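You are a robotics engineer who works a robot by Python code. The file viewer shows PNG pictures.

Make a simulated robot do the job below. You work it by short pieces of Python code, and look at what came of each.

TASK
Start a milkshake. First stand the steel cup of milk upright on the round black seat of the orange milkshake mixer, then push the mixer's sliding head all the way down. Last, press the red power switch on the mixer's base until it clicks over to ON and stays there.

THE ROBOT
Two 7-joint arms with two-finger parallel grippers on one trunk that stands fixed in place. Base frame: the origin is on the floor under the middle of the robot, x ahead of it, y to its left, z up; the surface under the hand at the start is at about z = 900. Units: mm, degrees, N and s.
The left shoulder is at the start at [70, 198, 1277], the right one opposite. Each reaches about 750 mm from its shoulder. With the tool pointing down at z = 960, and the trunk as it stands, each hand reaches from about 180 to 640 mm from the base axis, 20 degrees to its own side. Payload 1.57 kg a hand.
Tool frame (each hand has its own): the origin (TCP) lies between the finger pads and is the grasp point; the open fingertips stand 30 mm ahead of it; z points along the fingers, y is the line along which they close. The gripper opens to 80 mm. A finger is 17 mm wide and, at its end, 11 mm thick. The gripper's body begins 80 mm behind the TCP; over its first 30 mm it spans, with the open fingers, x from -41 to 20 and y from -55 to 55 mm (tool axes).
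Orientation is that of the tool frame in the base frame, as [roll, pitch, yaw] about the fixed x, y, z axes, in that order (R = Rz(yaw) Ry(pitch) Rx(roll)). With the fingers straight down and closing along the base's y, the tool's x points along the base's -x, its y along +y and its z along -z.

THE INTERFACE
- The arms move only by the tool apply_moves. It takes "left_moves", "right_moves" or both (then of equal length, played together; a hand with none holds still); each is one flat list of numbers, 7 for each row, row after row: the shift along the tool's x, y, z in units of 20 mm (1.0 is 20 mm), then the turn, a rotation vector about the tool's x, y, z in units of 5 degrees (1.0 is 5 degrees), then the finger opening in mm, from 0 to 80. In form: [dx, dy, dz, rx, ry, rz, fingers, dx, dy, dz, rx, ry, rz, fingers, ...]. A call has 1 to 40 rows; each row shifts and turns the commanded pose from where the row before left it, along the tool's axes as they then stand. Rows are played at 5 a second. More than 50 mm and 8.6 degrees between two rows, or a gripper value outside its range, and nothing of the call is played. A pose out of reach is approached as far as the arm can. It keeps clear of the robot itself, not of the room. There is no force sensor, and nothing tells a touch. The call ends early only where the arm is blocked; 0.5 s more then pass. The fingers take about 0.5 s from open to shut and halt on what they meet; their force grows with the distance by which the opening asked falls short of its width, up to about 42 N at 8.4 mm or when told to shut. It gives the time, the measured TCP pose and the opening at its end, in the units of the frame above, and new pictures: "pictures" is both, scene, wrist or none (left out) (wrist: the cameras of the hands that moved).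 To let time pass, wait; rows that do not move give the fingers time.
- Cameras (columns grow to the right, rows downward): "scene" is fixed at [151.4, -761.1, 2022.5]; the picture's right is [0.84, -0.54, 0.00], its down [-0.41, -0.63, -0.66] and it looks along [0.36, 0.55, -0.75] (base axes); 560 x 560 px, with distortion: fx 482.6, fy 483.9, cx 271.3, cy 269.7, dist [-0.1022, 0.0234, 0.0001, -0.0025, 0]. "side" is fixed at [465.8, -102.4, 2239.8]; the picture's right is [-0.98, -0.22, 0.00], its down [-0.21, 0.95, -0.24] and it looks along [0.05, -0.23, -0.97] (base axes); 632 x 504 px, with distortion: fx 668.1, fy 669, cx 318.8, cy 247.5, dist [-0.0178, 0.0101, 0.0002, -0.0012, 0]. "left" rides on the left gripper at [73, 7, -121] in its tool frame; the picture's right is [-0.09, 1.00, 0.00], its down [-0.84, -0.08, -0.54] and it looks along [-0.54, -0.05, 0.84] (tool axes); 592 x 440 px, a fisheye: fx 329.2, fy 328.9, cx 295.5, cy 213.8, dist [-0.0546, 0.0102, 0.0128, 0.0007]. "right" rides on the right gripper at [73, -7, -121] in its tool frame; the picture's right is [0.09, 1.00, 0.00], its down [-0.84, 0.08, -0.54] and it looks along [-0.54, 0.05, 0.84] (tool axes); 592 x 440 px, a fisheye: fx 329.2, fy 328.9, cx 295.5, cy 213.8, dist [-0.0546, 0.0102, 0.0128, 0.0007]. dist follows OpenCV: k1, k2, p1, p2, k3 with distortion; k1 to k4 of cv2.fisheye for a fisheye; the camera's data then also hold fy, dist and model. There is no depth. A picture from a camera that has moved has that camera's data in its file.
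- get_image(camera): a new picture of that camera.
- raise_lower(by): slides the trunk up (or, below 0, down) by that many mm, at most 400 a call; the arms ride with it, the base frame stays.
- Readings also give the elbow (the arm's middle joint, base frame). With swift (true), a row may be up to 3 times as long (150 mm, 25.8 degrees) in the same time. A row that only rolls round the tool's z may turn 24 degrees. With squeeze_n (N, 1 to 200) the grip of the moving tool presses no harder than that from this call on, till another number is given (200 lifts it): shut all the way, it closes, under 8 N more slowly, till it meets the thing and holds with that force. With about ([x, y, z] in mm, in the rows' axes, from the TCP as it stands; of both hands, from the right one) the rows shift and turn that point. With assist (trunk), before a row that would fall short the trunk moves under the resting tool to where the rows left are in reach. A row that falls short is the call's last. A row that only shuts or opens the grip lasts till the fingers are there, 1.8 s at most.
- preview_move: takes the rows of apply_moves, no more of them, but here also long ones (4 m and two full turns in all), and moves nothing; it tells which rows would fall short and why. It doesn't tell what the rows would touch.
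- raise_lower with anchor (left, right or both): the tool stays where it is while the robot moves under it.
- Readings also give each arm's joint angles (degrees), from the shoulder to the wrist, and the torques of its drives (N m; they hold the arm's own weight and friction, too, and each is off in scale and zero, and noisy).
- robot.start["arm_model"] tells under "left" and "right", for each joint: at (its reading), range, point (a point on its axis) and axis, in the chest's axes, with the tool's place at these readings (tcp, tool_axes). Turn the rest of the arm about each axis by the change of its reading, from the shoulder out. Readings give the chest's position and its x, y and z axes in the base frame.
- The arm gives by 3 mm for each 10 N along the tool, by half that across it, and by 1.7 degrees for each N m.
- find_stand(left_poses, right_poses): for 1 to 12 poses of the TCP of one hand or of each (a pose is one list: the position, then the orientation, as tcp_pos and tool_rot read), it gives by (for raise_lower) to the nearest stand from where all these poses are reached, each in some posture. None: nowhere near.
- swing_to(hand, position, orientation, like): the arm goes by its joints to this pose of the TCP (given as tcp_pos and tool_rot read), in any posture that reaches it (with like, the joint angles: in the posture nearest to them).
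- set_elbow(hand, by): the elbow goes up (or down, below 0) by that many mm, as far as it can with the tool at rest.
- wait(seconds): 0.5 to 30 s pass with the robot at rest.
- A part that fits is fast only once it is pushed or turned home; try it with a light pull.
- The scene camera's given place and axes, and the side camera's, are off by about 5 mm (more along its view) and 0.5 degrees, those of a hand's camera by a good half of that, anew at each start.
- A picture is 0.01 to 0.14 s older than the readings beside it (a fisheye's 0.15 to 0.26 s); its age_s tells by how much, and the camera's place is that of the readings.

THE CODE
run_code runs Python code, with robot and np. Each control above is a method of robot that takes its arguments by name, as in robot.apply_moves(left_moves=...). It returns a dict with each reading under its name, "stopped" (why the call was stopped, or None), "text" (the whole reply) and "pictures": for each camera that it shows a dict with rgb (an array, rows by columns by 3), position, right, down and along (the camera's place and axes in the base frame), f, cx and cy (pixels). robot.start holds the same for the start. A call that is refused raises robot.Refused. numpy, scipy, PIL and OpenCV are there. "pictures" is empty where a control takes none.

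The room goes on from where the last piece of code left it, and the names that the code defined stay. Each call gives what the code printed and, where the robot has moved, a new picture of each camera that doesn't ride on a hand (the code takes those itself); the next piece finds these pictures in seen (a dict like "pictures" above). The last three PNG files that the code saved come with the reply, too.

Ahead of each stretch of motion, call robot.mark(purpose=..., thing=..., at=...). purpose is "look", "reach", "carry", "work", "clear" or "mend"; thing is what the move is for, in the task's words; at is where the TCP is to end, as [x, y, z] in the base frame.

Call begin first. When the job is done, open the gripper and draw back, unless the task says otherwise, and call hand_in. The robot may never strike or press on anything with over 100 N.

Request:
begin()

```text
The code runs in /workdir/runs/start0.
time: 0.0
left_tcp_pos: [386.5, 197.2, 1443.3]
left_tool_rot: [180.0, 0.1, -179.9]
left_gripper_width: 80.2
left_joint angles: [168.9, 21.8, -135.5, 70.2, 154.2, -114.6, 32.4]
left_joint torques: [8.93, -0.6, 3.47, -3.93, -0.76, 0.05, 0.05]
left_elbow: [135.5, 273.8, 1509.2]
right_tcp_pos: [459.3, -341.7, 1337.4]
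right_tool_rot: [-180.0, -0.1, -180.0]
right_gripper_width: 79.8
right_joint angles: [-26.2, 138.2, 44.0, 73.2, 129.7, -106.5, 18.5]
right_joint torques: [10.32, 4.25, 4.61, -2.83, -0.63, -0.02, -0.06]
right_elbow: [174.7, -349.9, 1446.8]
trunk travel left (down, up): [-850.0, 90.0]
chest position: [2.5, -1.2, 1280.1]
chest axes: [[1.0, 0.0, -0.0022], [0.0, 1.0, 0.0005], [0.0022, -0.0005, 1.0]]
at 0 s; pictures: scene, side
```

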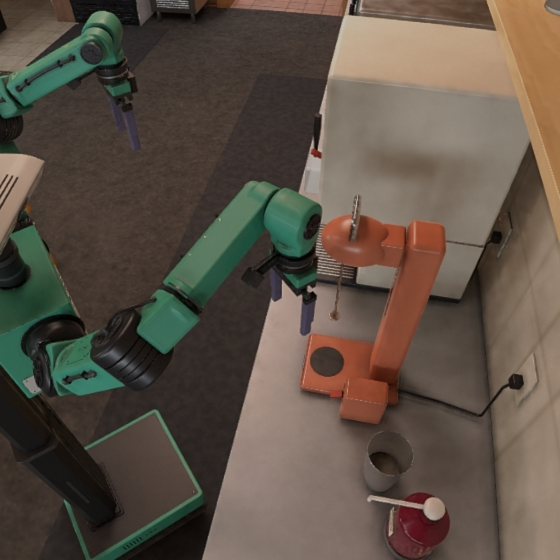

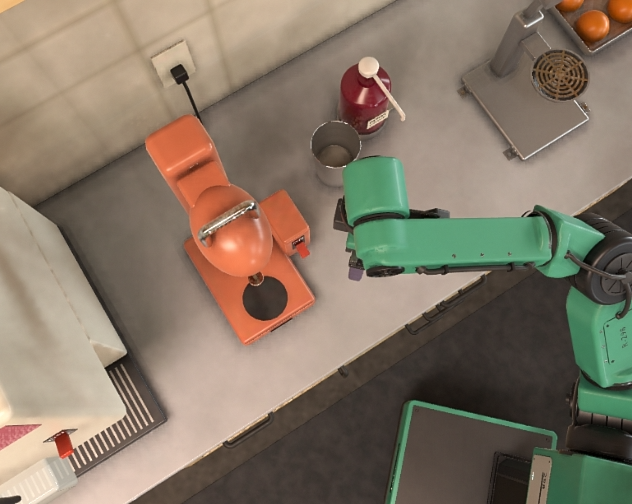

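```python
import cv2, json
from PIL import Image
print(robot.start.keys())
for k,v in robot.start.items():
    if k not in ('pictures','text'): print(k, v)
P={}
for c in ['scene','side','left','right']:
    r=robot.get_image(camera=c)
    p=r['pictures'][c]; P[c]=p
    print(c,{k:v for k,v in p.items() if k!='rgb'})
def save(name,rgb,box=None,s=1):
    im=Image.fromarray(rgb)
    if box: im=im.crop(box)
    im=im.resize((int(im.width*s),int(im.height*s)),Image.LANCZOS)
    im.save(name)
save('scene0.png',P['scene']['rgb'],(260,170,540,560),3)
save('side0.png',P['side']['rgb'],(120,40,440,360),3.5)
save('right0.png',P['right']['rgb'],None,2)
```

```text
dict_keys(['stopped', 'text', 'time', 'left_tcp_pos', 'left_tool_rot', 'left_gripper_width', 'left_joint angles', 'left_joint torques', 'left_elbow', 'right_tcp_pos', 'right_tool_rot', 'right_gripper_width', 'right_joint angles', 'right_joint torques', 'right_elbow', 'trunk travel left (down, up)', 'chest position', 'chest axes', 'pictures', 'arm_model'])
stopped None
time 0.0
left_tcp_pos [386.5, 197.2, 1443.3]
left_tool_rot [180.0, 0.1, -179.9]
left_gripper_width 80.2
left_joint angles [168.9, 21.8, -135.5, 70.2, 154.2, -114.6, 32.4]
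left_joint torques [8.93, -0.6, 3.47, -3.93, -0.76, 0.05, 0.05]
left_elbow [135.5, 273.8, 1509.2]
right_tcp_pos [459.3, -341.7, 1337.4]
right_tool_rot [-180.0, -0.1, -180.0]
right_gripper_width 79.8
right_joint angles [-26.2, 138.2, 44.0, 73.2, 129.7, -106.5, 18.5]
right_joint torques [10.32, 4.25, 4.61, -2.83, -0.63, -0.02, -0.06]
right_elbow [174.7, -349.9, 1446.8]
trunk travel left (down, up) [-850.0, 90.0]
chest position [2.5, -1.2, 1280.1]
chest axes [[1.0, 0.0, -0.0022], [0.0, 1.0, 0.0005], [0.0022, -0.0005, 1.0]]
arm_model {'left': {'at': [168.85, 21.75, -135.54, 70.19, 154.2, -114.65, 32.38], 'range': [[-66.0, 170.0], [-23.0, 147.0], [-147.0, 147.0], [2.0, 144.0], [-164.0, 164.0], [-115.0, 115.0], [-172.0, 172.0]], 'point': [[67.2, 134.2, -3.6], [67.2, 199.0, -3.6], [80.5, 226.8, 64.7], [132.4, 273.6, 227.4], [199.8, 245.1, 288.5], [379.1, 199.3, 370.1], [379.3, 199.2, 315.1]], 'axis': [[0.0, -1.0, 0.0005], [-0.9816, 0.0001, 0.1911], [-0.1775, -0.3711, -0.9115], [0.637, 0.6627, -0.3938], [-0.7659, 0.4863, -0.4206], [-0.5355, -0.8445, -0.0012], [-0.004, 0.0011, 1.0]], 'slides': [False, False, False, False, False, False, False], 'tcp': [379.9, 199.1, 160.1], 'tool_axes': [[-1.0, -0.0001, -0.004], [-0.0001, 1.0, -0.0011], [0.004, -0.0011, -1.0]]}, 'right': {'at': [-26.23, 138.25, 43.99, 73.25, 129.72, -106.52, 18.54], 'range': [[-66.0, 170.0], [-23.0, 147.0], [-147.0, 147.0], [2.0, 144.0], [-164.0, 164.0], [-115.0, 115.0], [-172.0, 172.0]], 'point': [[67.2, -132.9, -3.5], [67.2, -197.7, -3.4], [91.8, -247.6, 46.8], [172.8, -349.6, 166.8], [257.6, -343.7, 210.0], [451.9, -339.1, 265.9], [452.1, -339.2, 210.9]], 'axis': [[0.0, -1.0, 0.0005], [-0.898, 0.0002, 0.4399], [0.3282, -0.6656, 0.6703], [-0.4129, 0.5371, 0.7355], [0.9081, 0.3043, 0.2876], [0.3172, -0.9483, 0.0018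], [0.0039, -0.0006, -1.0]], 'slides': [False, False, False, False, False, False, False], 'tcp': [452.7, -339.3, 55.9], 'tool_axes': [[-1.0, 0.0008, -0.0039], [0.0008, 1.0, -0.0006], [0.0039, -0.0006, -1.0]]}}
scene {'position': array([ 151.4, -761.1, 2022.5]), 'right': array([ 0.8385, -0.5449,  0.    ]), 'down': array([-0.4105, -0.6316, -0.6577]), 'along': array([ 0.3584,  0.5515, -0.7533]), 'f': 482.6, 'cx': 271.3, 'cy': 269.7, 'fy': 483.9, 'dist': array([-1.022e-01,  2.340e-02,  1.000e-04, -2.500e-03,  0.000e+00]), 'model': 'radial', 'age_s': 0.087}
side {'position': array([ 465.8, -102.4, 2239.8]), 'right': array([-0.9763, -0.2163,  0.    ]), 'down': array([-0.2101,  0.9484, -0.2376]), 'along': array([ 0.0514, -0.232 , -0.9714]), 'f': 668.1, 'cx': 318.8, 'cy': 247.5, 'fy': 669.0, 'dist': array([-0.0178,  0.0101,  0.0002, -0.0012,  0.    ]), 'model': 'radial', 'age_s': 0.081}
left {'position': array([ 313.9,  204.5, 1563. ]), 'right': array([ 9.340e-02,  9.957e-01, -5.000e-04]), 'down': array([ 0.8372, -0.0783,  0.5413]), 'along': array([ 0.5389, -0.051 , -0.8408]), 'f': 329.2, 'cx': 295.5, 'cy': 213.8, 'fy': 328.9, 'dist': array([-0.0546,  0.0102,  0.0128,  0.0007]), 'model': 'fisheye', 'age_s': 0.236}
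right {'position': array([ 385. , -347.3, 1458.4]), 'right': array([-9.250e-02,  9.957e-01,  5.000e-04]), 'down': array([0.8373, 0.0775, 0.5413]), 'along': array([ 0.539 ,  0.0505, -0.8409]), 'f': 329.2, 'cx': 295.5, 'cy': 213.8, 'fy': 328.9, 'dist': array([-0.0546,  0.0102,  0.0128,  0.0007]), 'model': 'fisheye', 'age_s': 0.165}
at 0 s; pictures: scene0.png, side0.png, right0.png
```

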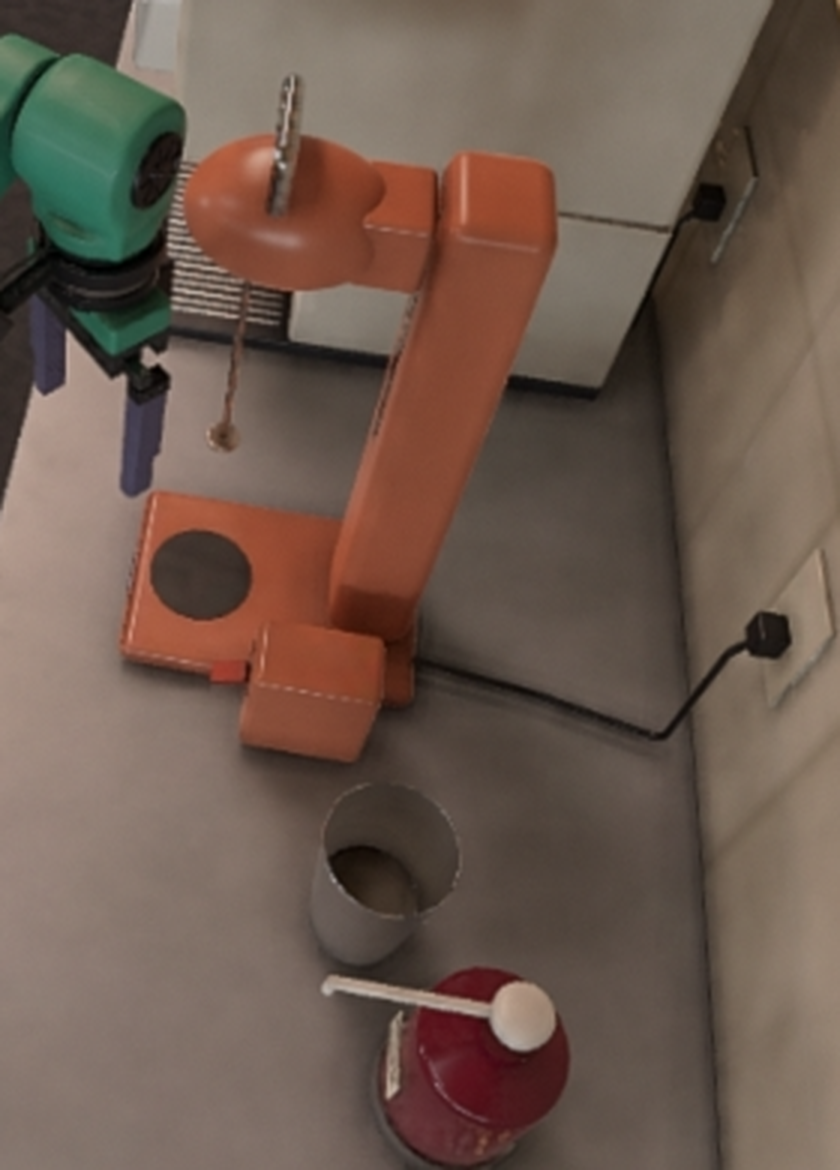

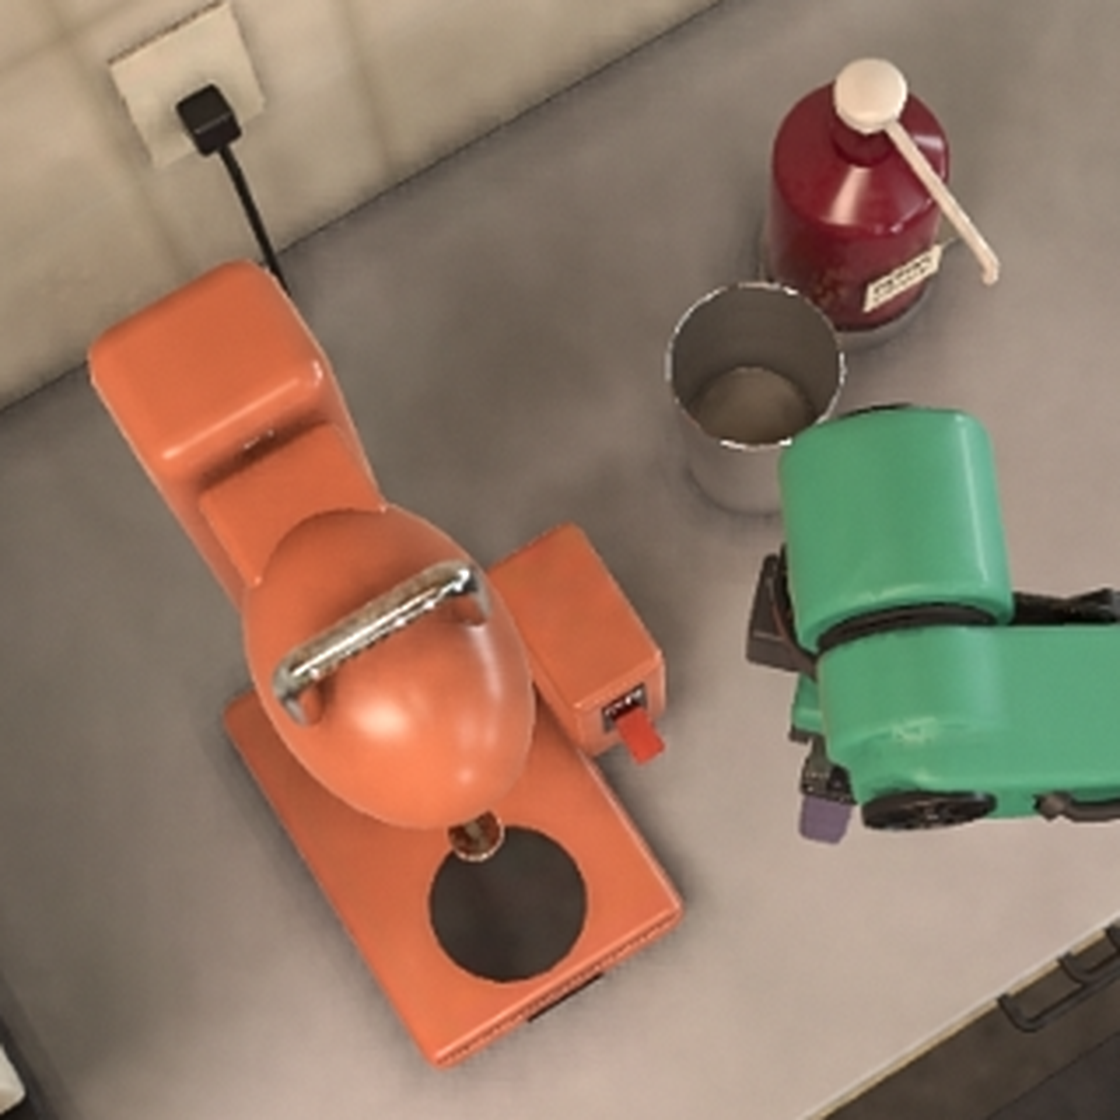

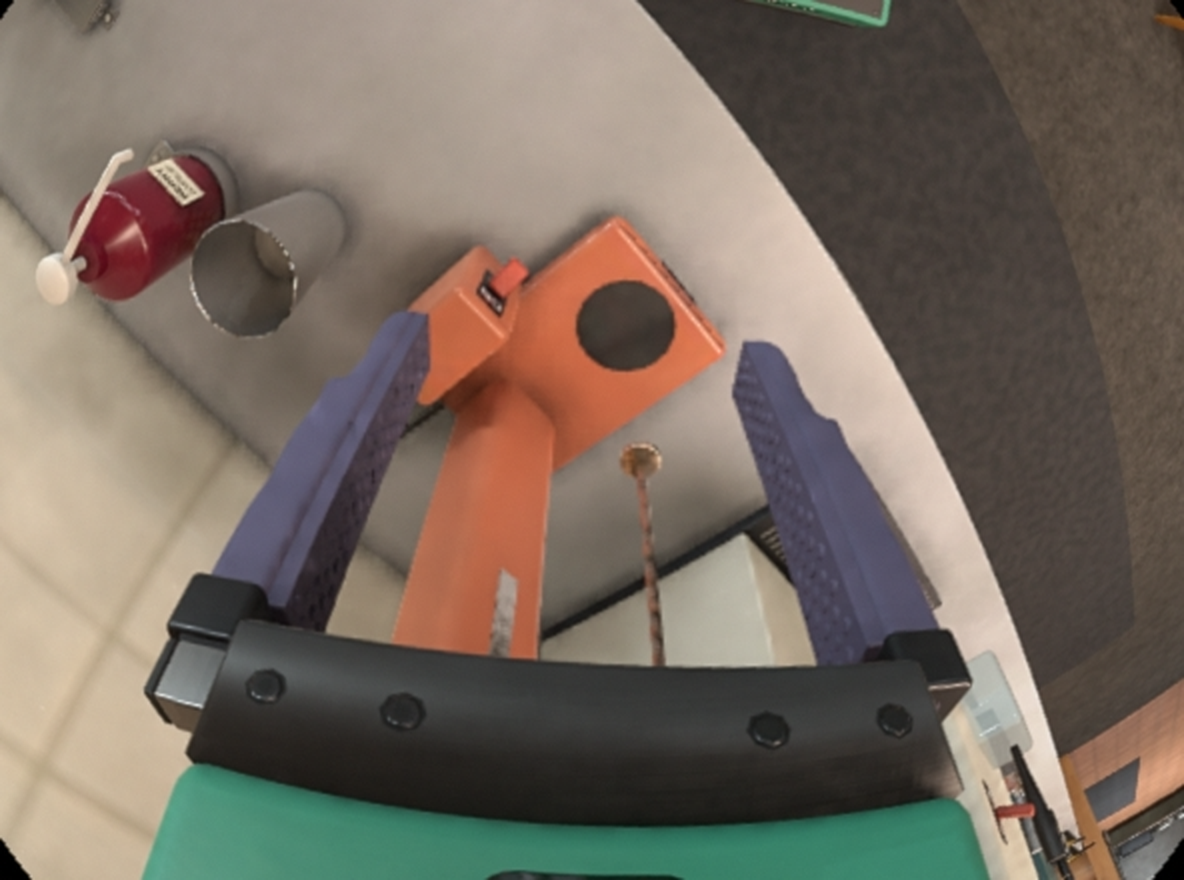

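```python
from scipy.spatial.transform import Rotation as Rot
from scipy.optimize import least_squares
from PIL import ImageDraw
def K(p): return np.array([[p['f'],0,p['cx']],[0,p['fy'],p['cy']],[0,0,1.]])
def Rc(p): return np.array([p['right'],p['down'],p['along']],float)
def ray(p,uv):
    uv=np.array(uv,float).reshape(1,1,2)
    if p['model']=='fisheye': n=cv2.fisheye.undistortPoints(uv,K(p),np.array(p['dist'],float))
    else: n=cv2.undistortPointsIter(uv,K(p),np.array(p['dist'],float),None,None,(3,100,1e-9))
    d=np.array([n[0,0,0],n[0,0,1],1.])@Rc(p)
    return np.array(p['position'],float),d/np.linalg.norm(d)
def proj(p,X):
    X=np.atleast_2d(np.array(X,float)); c=(X-p['position'])@Rc(p).T
    if p['model']=='fisheye':
        r=np.hypot(c[:,0],c[:,1]); th=np.arctan2(r,c[:,2]); k=p['dist']
        td=th*(1+k[0]*th**2+k[1]*th**4+k[2]*th**6+k[3]*th**8)
        s=td/np.maximum(r,1e-9)
        return np.c_[p['f']*c[:,0]*s+p['cx'],p['fy']*c[:,1]*s+p['cy']]
    return cv2.projectPoints(c.reshape(-1,1,3),np.zeros(3),np.zeros(3),K(p),np.array(p['dist'],float))[0].reshape(-1,2)
def onz(p,uv,z):
    o,d=ray(p,uv); return o+d*(z-o[2])/d[2]
def tri(*obs):
    A=np.zeros((3,3));b=np.zeros(3)
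    for p,uv in obs:
        o,d=ray(p,uv);M=np.eye(3)-np.outer(d,d);A+=M;b+=M@o
    X=np.linalg.solve(A,b)
    return X.round(1),[ (proj(p,X)[0]-uv).round(1) for p,uv in obs]
def zoom(name,p,box,s,step=10,pts=None):
    im=Image.fromarray(p['rgb']).crop(box); im=im.resize((im.width*s,im.height*s),Image.BICUBIC)
    d=ImageDraw.Draw(im)
    for x in range((box[0]//step+1)*step,box[2],step):
        X=(x-box[0]+.5)*s; d.line([(X,0),(X,8)],fill=(0,255,255)); d.text((X-8,10),str(x),fill=(0,255,255))
    for y in range((box[1]//step+1)*step,box[3],step):
        Y=(y-box[1]+.5)*s; d.line([(0,Y),(8,Y)],fill=(0,255,255)); d.text((10,Y-5),str(y),fill=(0,255,255))
    if pts is not None:
        for u,v in pts:
            X=(u-box[0]+.5)*s;Y=(v-box[1]+.5)*s; d.ellipse([X-1.2,Y-1.2,X+1.2,Y+1.2],fill=(0,255,0))
    im.save(name)
S,D,W=P['scene'],P['side'],P['right']
def sc(x,y): return np.array([260+(x+.5)/3-.5,170+(y+.5)/3-.5])
def sd(x,y): return np.array([120+(x+.5)/3.5-.5,40+(y+.5)/3.5-.5])
def wr(x,y): return np.array([(x+.5)/2-.5,(y+.5)/2-.5])
print('seat',tri((S,sc(201,575)),(D,sd(508,904)),(W,wr(626,325))))
print('rim',tri((S,sc(391,850)),(D,sd(756,364)),(W,wr(244,279))))
print('whisk',tri((S,sc(223,436)),(D,sd(476,835)),(W,wr(641,460))))
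print('switch',tri((S,sc(227,671)),(D,sd(640,735)),(W,wr(511,277))))
print('pump',tri((S,sc(523,1016)),(D,sd(870,93)),(W,wr(55,278))))
print('spout',tri((S,sc(328,987)),(D,sd(990,275)),(W,wr(127,154))))
print('base corner near',tri((S,sc(124,652)),(D,sd(680,908)),(W,wr(619,220))))
print('base corner far',tri((S,sc(153,494)),(D,sd(437,1058)),(W,wr(722,350))))
print('handle a',tri((S,sc(280,160)),(D,sd(465,577))))
print('handle b',tri((S,sc(292,82)),(D,sd(286,680))))
zoom('a.png',D,(255,180,335,280),11)
zoom('b.png',W,(190,100,300,215),9)
zoom('c.png',S,(310,350,420,450),9)
```

```text
seat (array([ 622.1, -295. ,  914.8]), [array([-1.8,  0.4]), array([-1.3, -0.8]), array([-0.7,  0.8])])
rim (array([ 545.9, -594.7, 1041.6]), [array([-2.3,  0.8]), array([-2.2,  0.1]), array([-1.9,  0.7])])
whisk (array([ 621.3, -294.8, 1123. ]), [array([-1.7,  0.3]), array([-1.6, -1.2]), array([-0.6,  0.3])])
switch (array([ 566.7, -396.7,  962.3]), [array([-1.8,  0.2]), array([-1.4, -0.5]), array([-1.2,  0.5])])
pump (array([ 514.5, -729.6, 1113.9]), [array([-2.8,  1.4]), array([-2.1, -0.3]), array([-1.3,  1.2])])
spout (array([ 432.6, -647.6, 1100.7]), [array([-2.9,  1. ]), array([-2.3, -0.6]), array([-1.3,  0.9])])
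base corner near (array([ 526.1, -314. ,  906.9]), [array([-2.1, -0.2]), array([-1.6, -0.2]), array([-2.2,  0.3])])
base corner far (array([ 640.3, -201.1,  909.1]), [array([-1.3,  0.3]), array([-0.9, -0.5]), array([-0.6,  0.7])])
handle a (array([ 600.7, -327.8, 1448.3]), [array([-0.6,  0.1]), array([-0.6, -0.6])])
handle b (array([ 652.6, -277.5, 1447.3]), [array([-0.3,  0.1]), array([-0.3, -0.3])])
at 0 s; pictures: a.png, b.png, c.png
```

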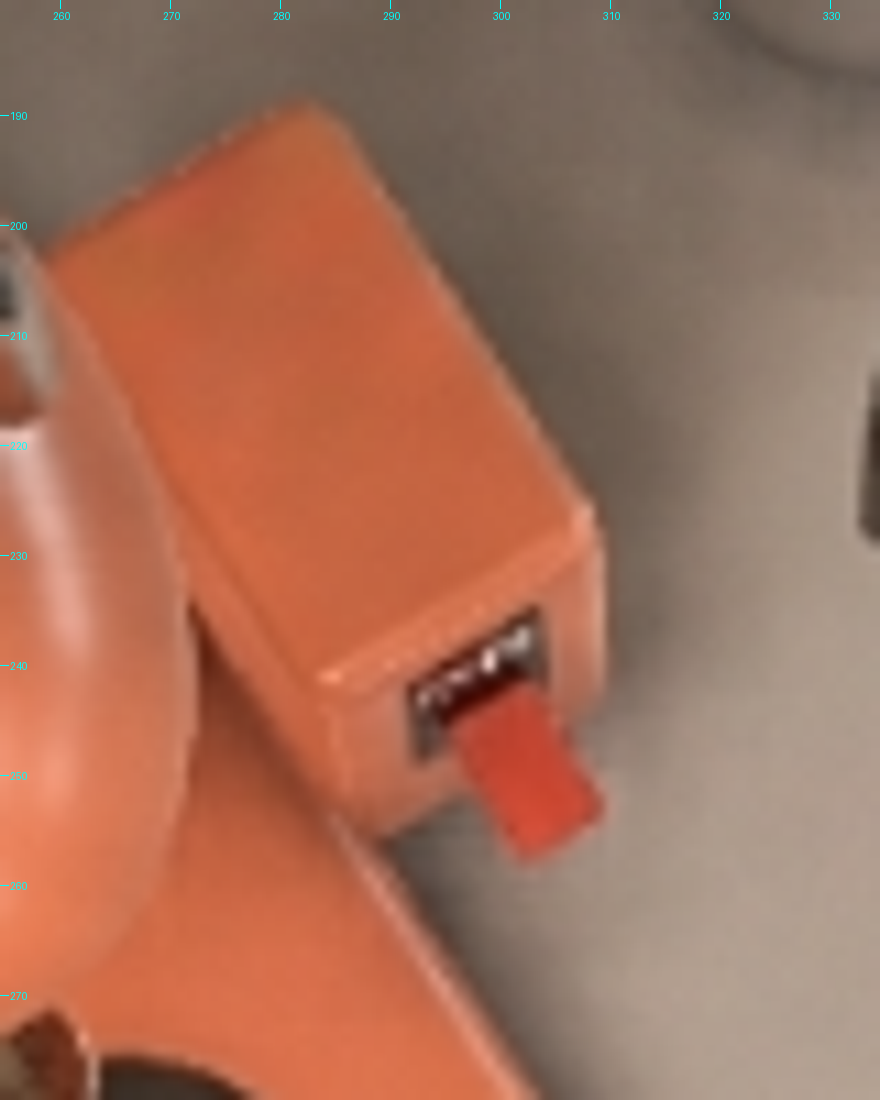

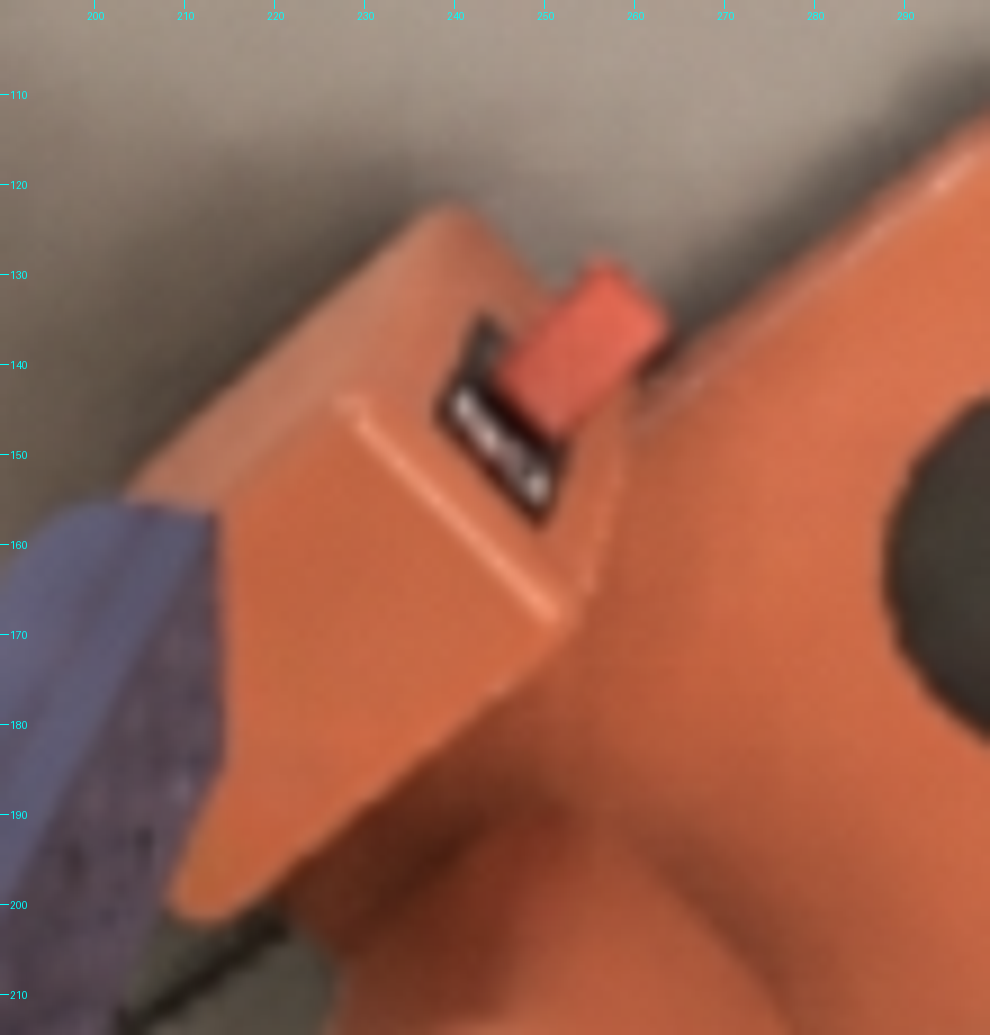

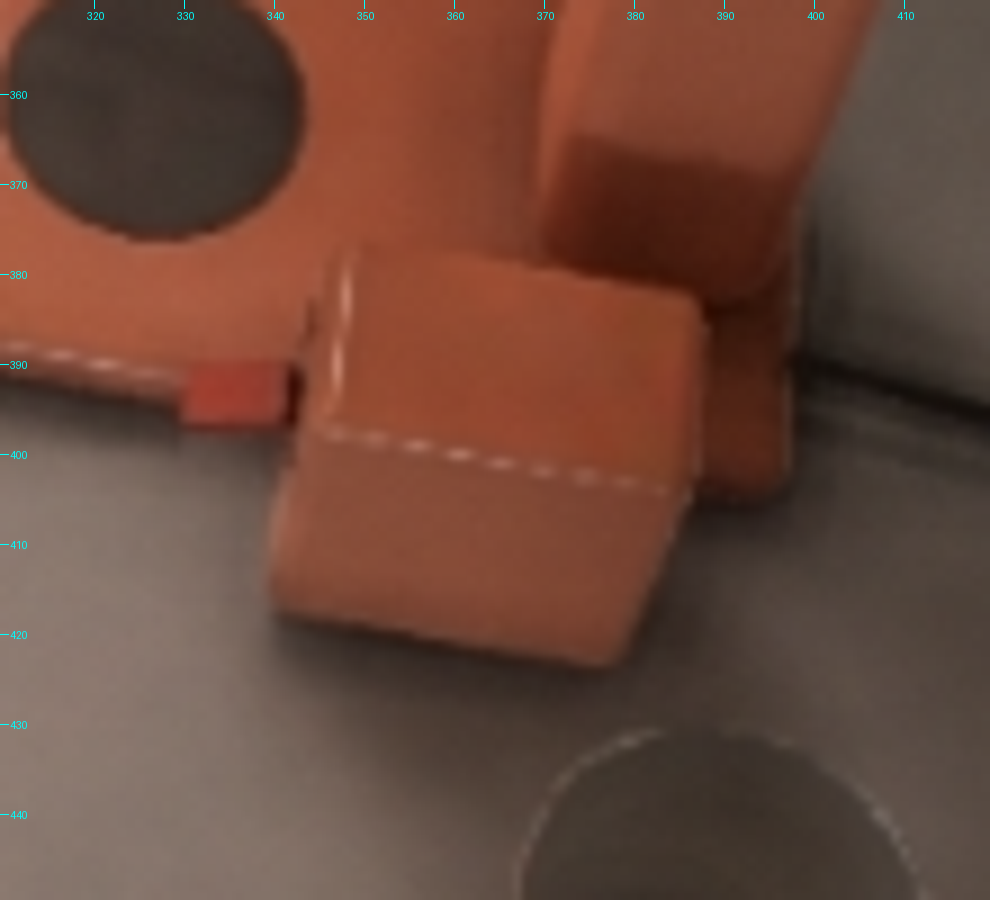

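```python
zoom('a.png',D,(300,110,375,195),12)
zoom('b.png',W,(85,85,185,180),10)
zoom('c.png',S,(352,420,425,500),12)
```

```text
at 0 s; pictures: a.png, b.png, c.png
```

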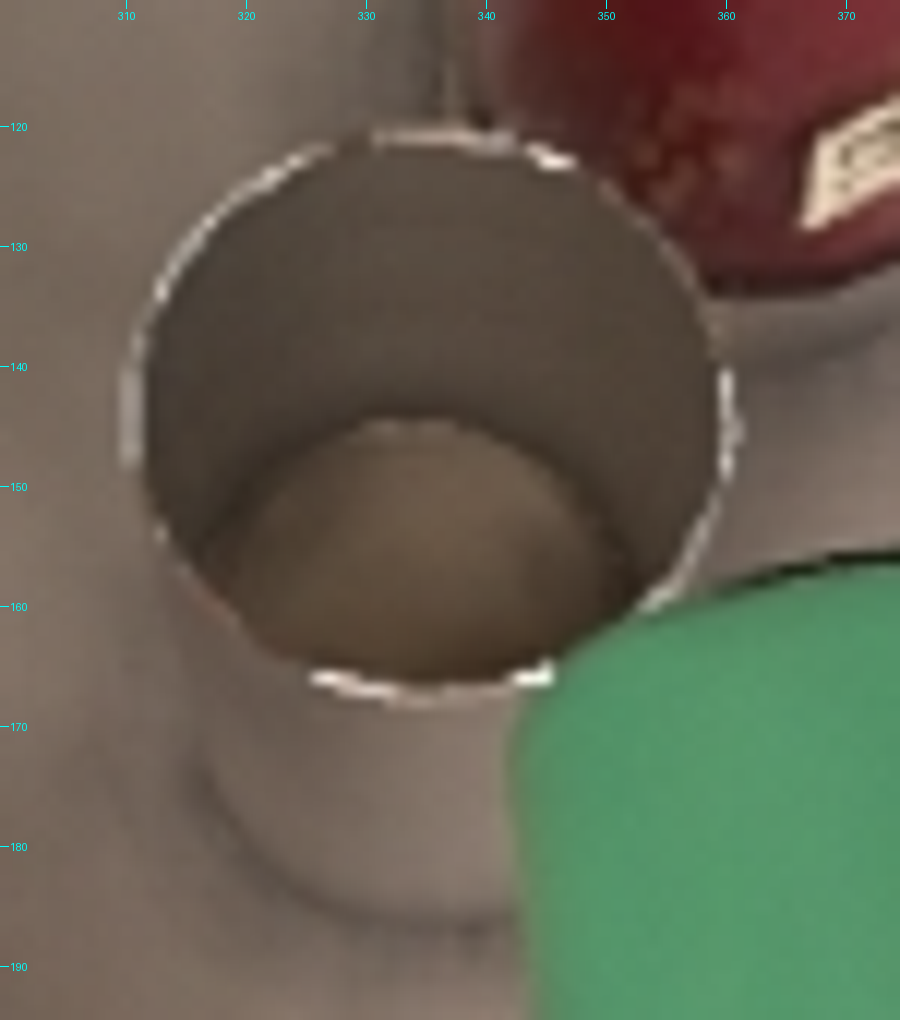

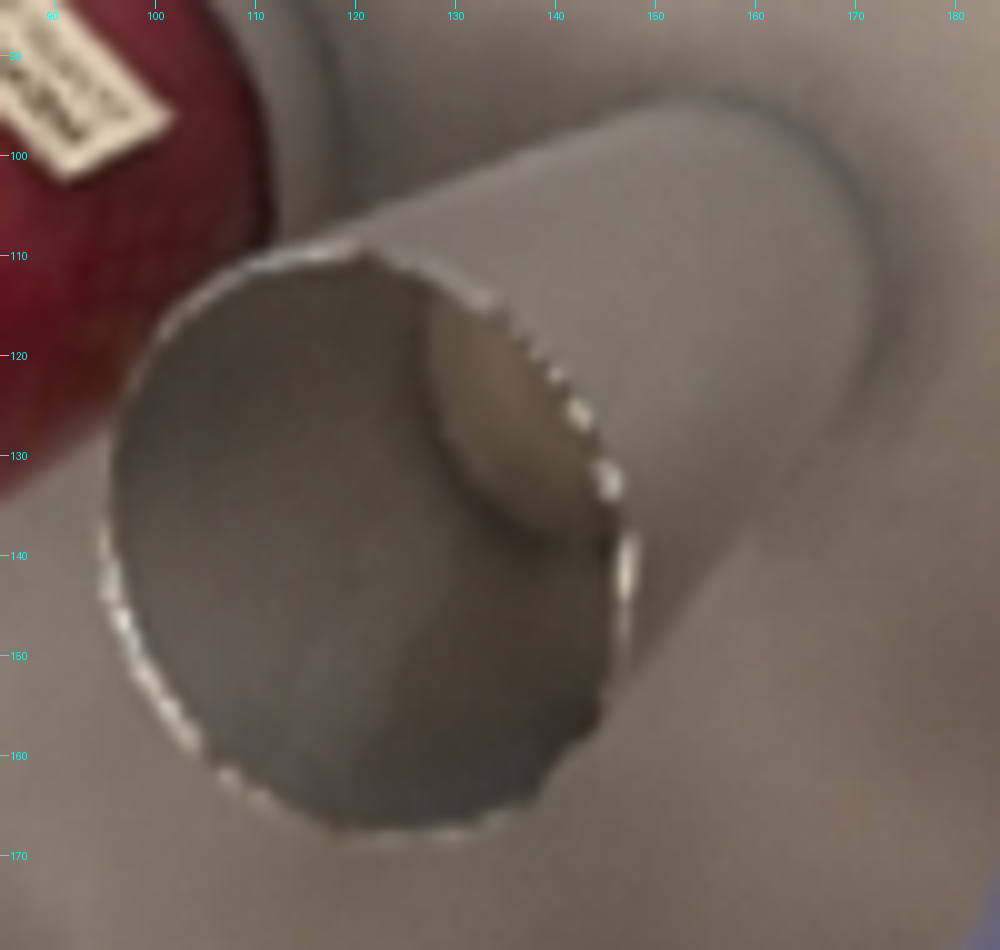

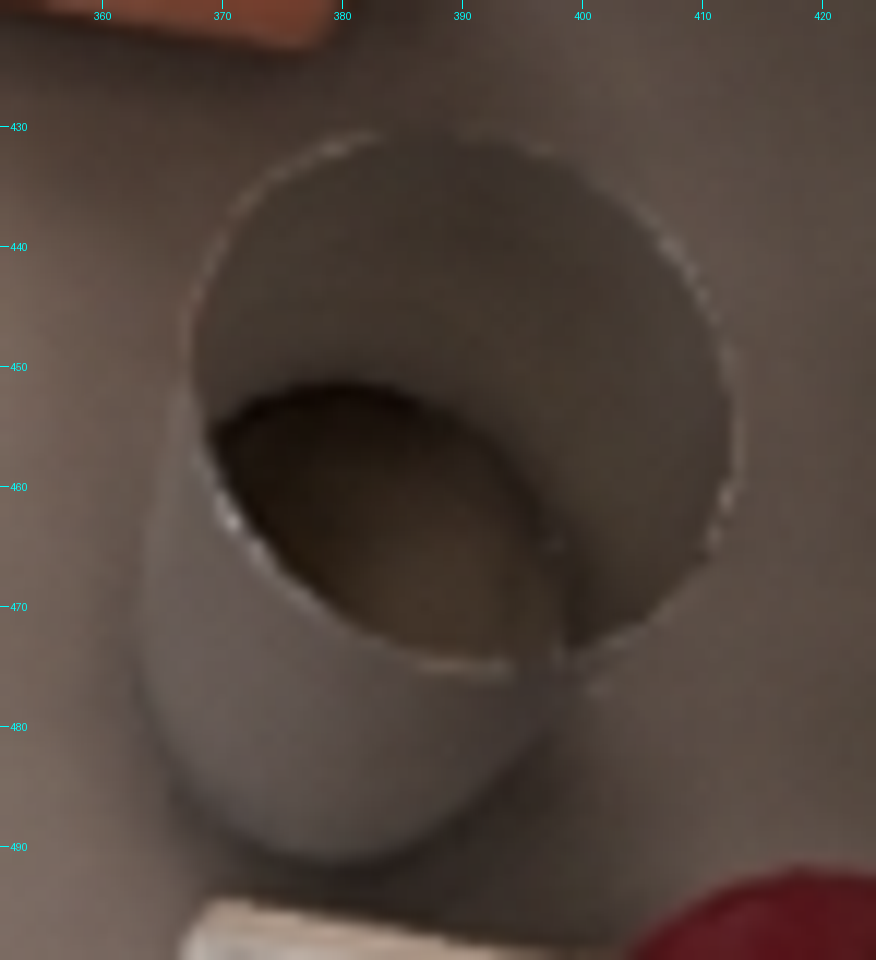

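```python
def zz(box,s): return lambda L:[np.array([box[0]+x/s-.5,box[1]+y/s-.5]) for x,y in L]
zD=zz((300,110),12); zW=zz((85,85),10); zS=zz((352,420),12)
circ={'rim':[('D',zD([(130,400),(162,290),(210,222),(270,176),(420,134),(550,158),(690,270),(727,385),(727,460),(660,597),(535,677),(425,695),(330,679),(205,600),(160,535)])),
 ('W',zW([(310,252),(180,322),(115,430),(108,580),(145,675),(228,778),(345,830),(450,833),(540,795),(600,715),(627,570),(610,480),(580,412),(482,300)])),
 ('S',zS([(335,148),(250,195),(190,320),(200,450),(231,521),(300,596),(450,666),(640,628),(726,497),(738,420),(700,290),(667,243),(540,150)]))],
 'foot':[('D',zD([(205,780),(250,850),(320,900),(400,922),(480,926)])),
 ('W',zW([(700,100),(770,118),(830,170),(868,240),(874,310),(858,380)])),
 ('S',zS([(150,720),(190,795),(250,843),(330,862),(400,848),(460,815)]))],
 'milk':[('D',zD([(215,545),(280,465),(350,428),(410,418),(480,432),(560,480),(620,560)])),
 ('W',zW([(425,310),(428,380),(455,460),(510,520),(570,545)])),
 ('S',zS([(215,425),(270,395),(340,382),(420,398),(500,455),(560,540),(580,610)]))]}
# seat outline from dark blob
def blob(p,c,r):
    g=p['rgb'][:,:,0].astype(float); out=[]
    from scipy.ndimage import map_coordinates
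    for a in np.linspace(0,2*np.pi,24,endpoint=False):
        t=np.linspace(r*0.6,r*1.3,120); v=map_coordinates(g,[c[1]+t*np.sin(a),c[0]+t*np.cos(a)],order=1)
        lo,hi=v[:20].mean(),v[-12:].mean()
        if hi-lo<70: continue
        i=np.argmax(v>(lo+hi)/2); out.append(np.array([c[0]+t[i]*np.cos(a),c[1]+t[i]*np.sin(a)]))
    return out
circ['seat']=[('D',[q for q in blob(D,sd(508,904),22) if np.linalg.norm(q-sd(476,835))>11]),('W',blob(W,wr(626,325),23.5)),('S',blob(S,sc(201,575),16))]
pts={'whisk':[('S',sc(223,436)),('D',sd(476,835)),('W',wr(641,460))],
'pump':[('S',sc(523,1016)),('D',sd(870,93)),('W',wr(55,278))],
'spout':[('S',sc(328,987)),('D',sd(990,275)),('W',wr(127,154))],
'swA':[('S',np.array([329.7,397.2])),('D',np.array([309.5,252.8])),('W',np.array([256.3,128]))],
'swB':[('S',np.array([330.4,389.8])),('D',np.array([302.5,258.2])),('W',np.array([264,135.8]))],
'swC':[('S',np.array([341,397.])),('D',np.array([302.8,241.6])),('W',np.array([244.6,141.8]))],
'swD':[('S',np.array([341.3,389.6])),('D',np.array([295.5,246.4])),('W',np.array([251.5,148.3]))],
'cn':[('S',sc(124,652)),('D',sd(680,908)),('W',wr(619,220))],
'cf':[('S',sc(153,494)),('D',sd(437,1058)),('W',wr(722,350))],
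'ha':[('S',sc(280,160)),('D',sd(465,577))],'hb':[('S',sc(292,82)),('D',sd(286,680))]}
cams={'S':S,'D':D,'W':W}
def adj(p,d):
    q=dict(p); R=Rot.from_rotvec(np.radians(d[3:])).as_matrix()
    q['position']=p['position']+d[:3]
    for k in('right','down','along'): q[k]=R@p[k]
    return q
pn=list(pts)
def unpack(x):
    C={k:adj(cams[k],x[6*i:6*i+6]) for i,k in enumerate('SDW')}
    X={n:x[18+3*i:21+3*i] for i,n in enumerate(pn)}
    y=x[18+3*len(pn):]
    Ci={'rim':(y[0],y[1],y[2],y[3]),'foot':(y[0],y[1],y[4],y[5]),'milk':(y[0],y[1],y[6],y[7]),'seat':tuple(y[8:12])}
    return C,X,Ci
def cres(p,uvs,c):
    out=[]
    for uv in uvs:
        X=onz(p,uv,c[2]); v=X[:2]-c[:2]; v=v/np.linalg.norm(v)
        a=np.r_[c[:2]+v*c[3],c[2]]; t=np.r_[-v[1],v[0],0]
        u=proj(p,[a,a+t]); tt=u[1]-u[0]; tt/=np.linalg.norm(tt); e=uv-u[0]
        out.append(e[0]*tt[1]-e[1]*tt[0])
    return out
def res(x):
    C,X,Ci=unpack(x); r=[]
    r+=list(x[:18]/np.array([3,3,4,.3,.3,.3]*2+[2,2,2,.18,.18,.18]))
    for n in pn:
        for c,uv in pts[n]: r+=list((proj(C[c],X[n])[0]-uv)/0.6)
    for n in circ:
        for c,uvs in circ[n]: r+=list(np.array(cres(C[c],uvs,np.array(Ci[n])))/0.6)
    return np.array(r)
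x0=np.r_[np.zeros(18),np.concatenate([tri(*[(cams[c],uv) for c,uv in pts[n]])[0] for n in pn]),546,-595,1041,48,890,35,930,38,622,-295,915,44]
sol=least_squares(res,x0)
C,X,Ci=unpack(sol.x)
print(sol.x[:18].reshape(3,6).round(2), np.sqrt(np.mean(sol.fun**2)))
for n in pn: print(n,X[n].round(1))
for n in Ci: print(n,np.round(Ci[n],1))
cov=np.linalg.inv(sol.jac.T@sol.jac); print(np.sqrt(np.diag(cov))[-12:].round(1))
def ring(c,n=40):
    a=np.linspace(0,2*np.pi,n,endpoint=False); return np.c_[c[0]+c[3]*np.cos(a),c[1]+c[3]*np.sin(a),np.full(n,c[2])]
allr=np.vstack([ring(Ci[k]) for k in('rim','foot')])
zoom('a.png',D,(300,110,375,195),8,pts=proj(C['D'],allr))
zoom('b.png',W,(85,85,185,180),8,pts=proj(C['W'],allr))
zoom('c.png',S,(352,420,425,500),8,pts=proj(C['S'],allr))
```

```text
[[-1.43 -1.1   1.55  0.28  0.27 -0.25]
 [ 0.54  0.16 -3.13 -0.02 -0.1   0.19]
 [ 0.39  0.42  0.4   0.01 -0.05  0.05]] 0.45190910223141695
whisk [ 621.7 -293.2 1122.8]
pump [ 515.1 -729.1 1111.5]
spout [ 433.  -646.7 1098.8]
swA [ 552.3 -394.1  954.1]
swB [ 563.7 -380.3  957.3]
swC [ 571.4 -411.1  965.9]
swD [ 581.9 -398.3  968.7]
cn [ 526.1 -311.9  907.4]
cf [ 640.5 -199.5  908.9]
ha [ 602.  -326.3 1447.1]
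hb [ 654.  -276.2 1446.4]
rim [ 546.4 -593.3 1043.5   47.6]
foot [ 546.4 -593.3  904.8   37.7]
milk [ 546.4 -593.3  944.7   38.8]
seat [ 622.4 -293.5  916.9   45.2]
[2.3 2.3 3.4 0.3 5.2 1.  4.4 0.9 2.5 2.3 4.4 0.3]
at 0 s; pictures: a.png, b.png, c.png
```

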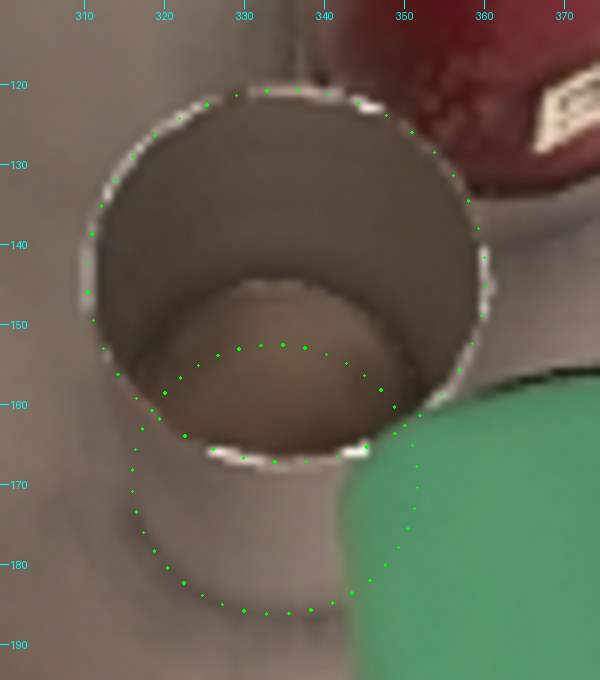

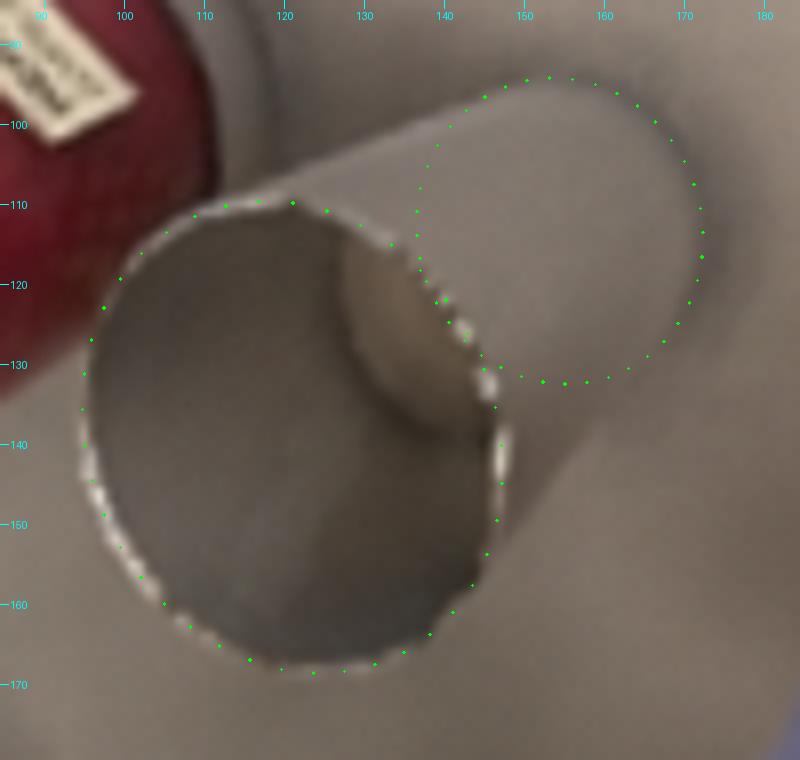

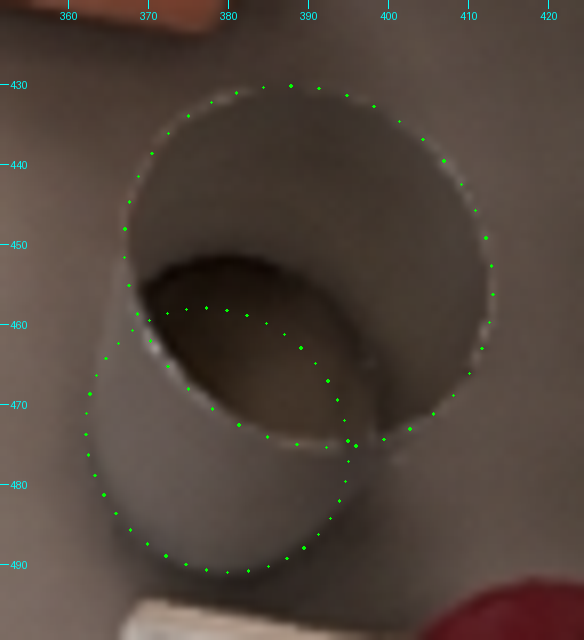

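```python
save('a.png',P['left']['rgb'],None,2)
save('b.png',S['rgb'],None,2)
save('c.png',D['rgb'],None,2)
seat=np.array(Ci['seat'][:3]); 
e=X['cf']-X['cn']; vv=np.r_[e[:2],0]; vv/=np.linalg.norm(vv); uu=np.array([vv[1],-vv[0],0]); Z=np.array([0,0,1.])
def M(Xp):
    d=np.array(Xp)-seat; return np.round([d@uu,d@vv,np.array(Xp)[2]],1)
def B(u,v,z): return np.r_[(seat+u*uu+v*vv)[:2],z]
print(uu,vv)
for n in pn: print(n,M(X[n]))
print('cup',M(Ci['rim'][:3]))
Sc,Dc,Wc=C['S'],C['D'],C['W']
print('box front top outer',M(tri((Sc,np.array([345.5,397.5])),(Dc,np.array([307.5,226.5])),(Wc,np.array([228.,144.5])))[0]))
print('box front top inner',M(tri((Sc,np.array([348.3,378.5])),(Dc,np.array([284.5,241])),(Wc,np.array([251.,168.])))[0]))
print('box back top outer',M(tri((Sc,np.array([385.5,404.5])),(Dc,np.array([282.5,189.5])))[0]))
for z in (890,900): 
    print(z,'box foot',M(onz(Sc,(340,417.5),z)),M(onz(Wc,(239,122),z)))
    print('tray corner',M(onz(Dc,(165,420),z)),'counter edge',M(onz(Dc,(300,389),z)),M(onz(Sc,(235,440),z)),M(onz(Wc,(400,112),z)))
```

```text
[ 0.70087256 -0.71328651  0.        ] [0.71328651 0.70087256 0.        ]
whisk [-7.0000e-01 -3.0000e-01  1.1228e+03]
pump [ 235.5 -381.8 1111.5]
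spout [ 119.2 -382.7 1098.8]
swA [  22.6 -120.5  954.1]
swB [  20.8 -102.8  957.3]
swC [  48.1 -118.8  965.9]
swD [  46.4 -102.4  968.7]
cn [-54.4 -81.6 907.4]
cf [-54.4  78.8 908.9]
ha [   9.1  -37.5 1447.1]
hb [   9.8   34.7 1446.4]
cup [ 160.6 -264.3 1043.5]
box front top outer [  57.8 -138.4 1003.5]
box front top inner [  58.2  -86.3 1000.5]
box back top outer [ 149.4 -136.7 1000.2]
890 box foot [  56.1 -137.1  890. ] [  57.7 -139.3  890. ]
tray corner [-100.   288.4  890. ] counter edge [-188.4   33.3  890. ] [-184.5 -246.6  890. ] [-185.5   26.9  890. ]
900 box foot [  55.7 -141.8  900. ] [  54.4 -140.5  900. ]
tray corner [-101.1  286.5  900. ] counter edge [-188.8   33.2  900. ] [-182.8 -250.3  900. ] [-184.5   22.8  900. ]
at 0 s; pictures: a.png, b.png, c.png
```

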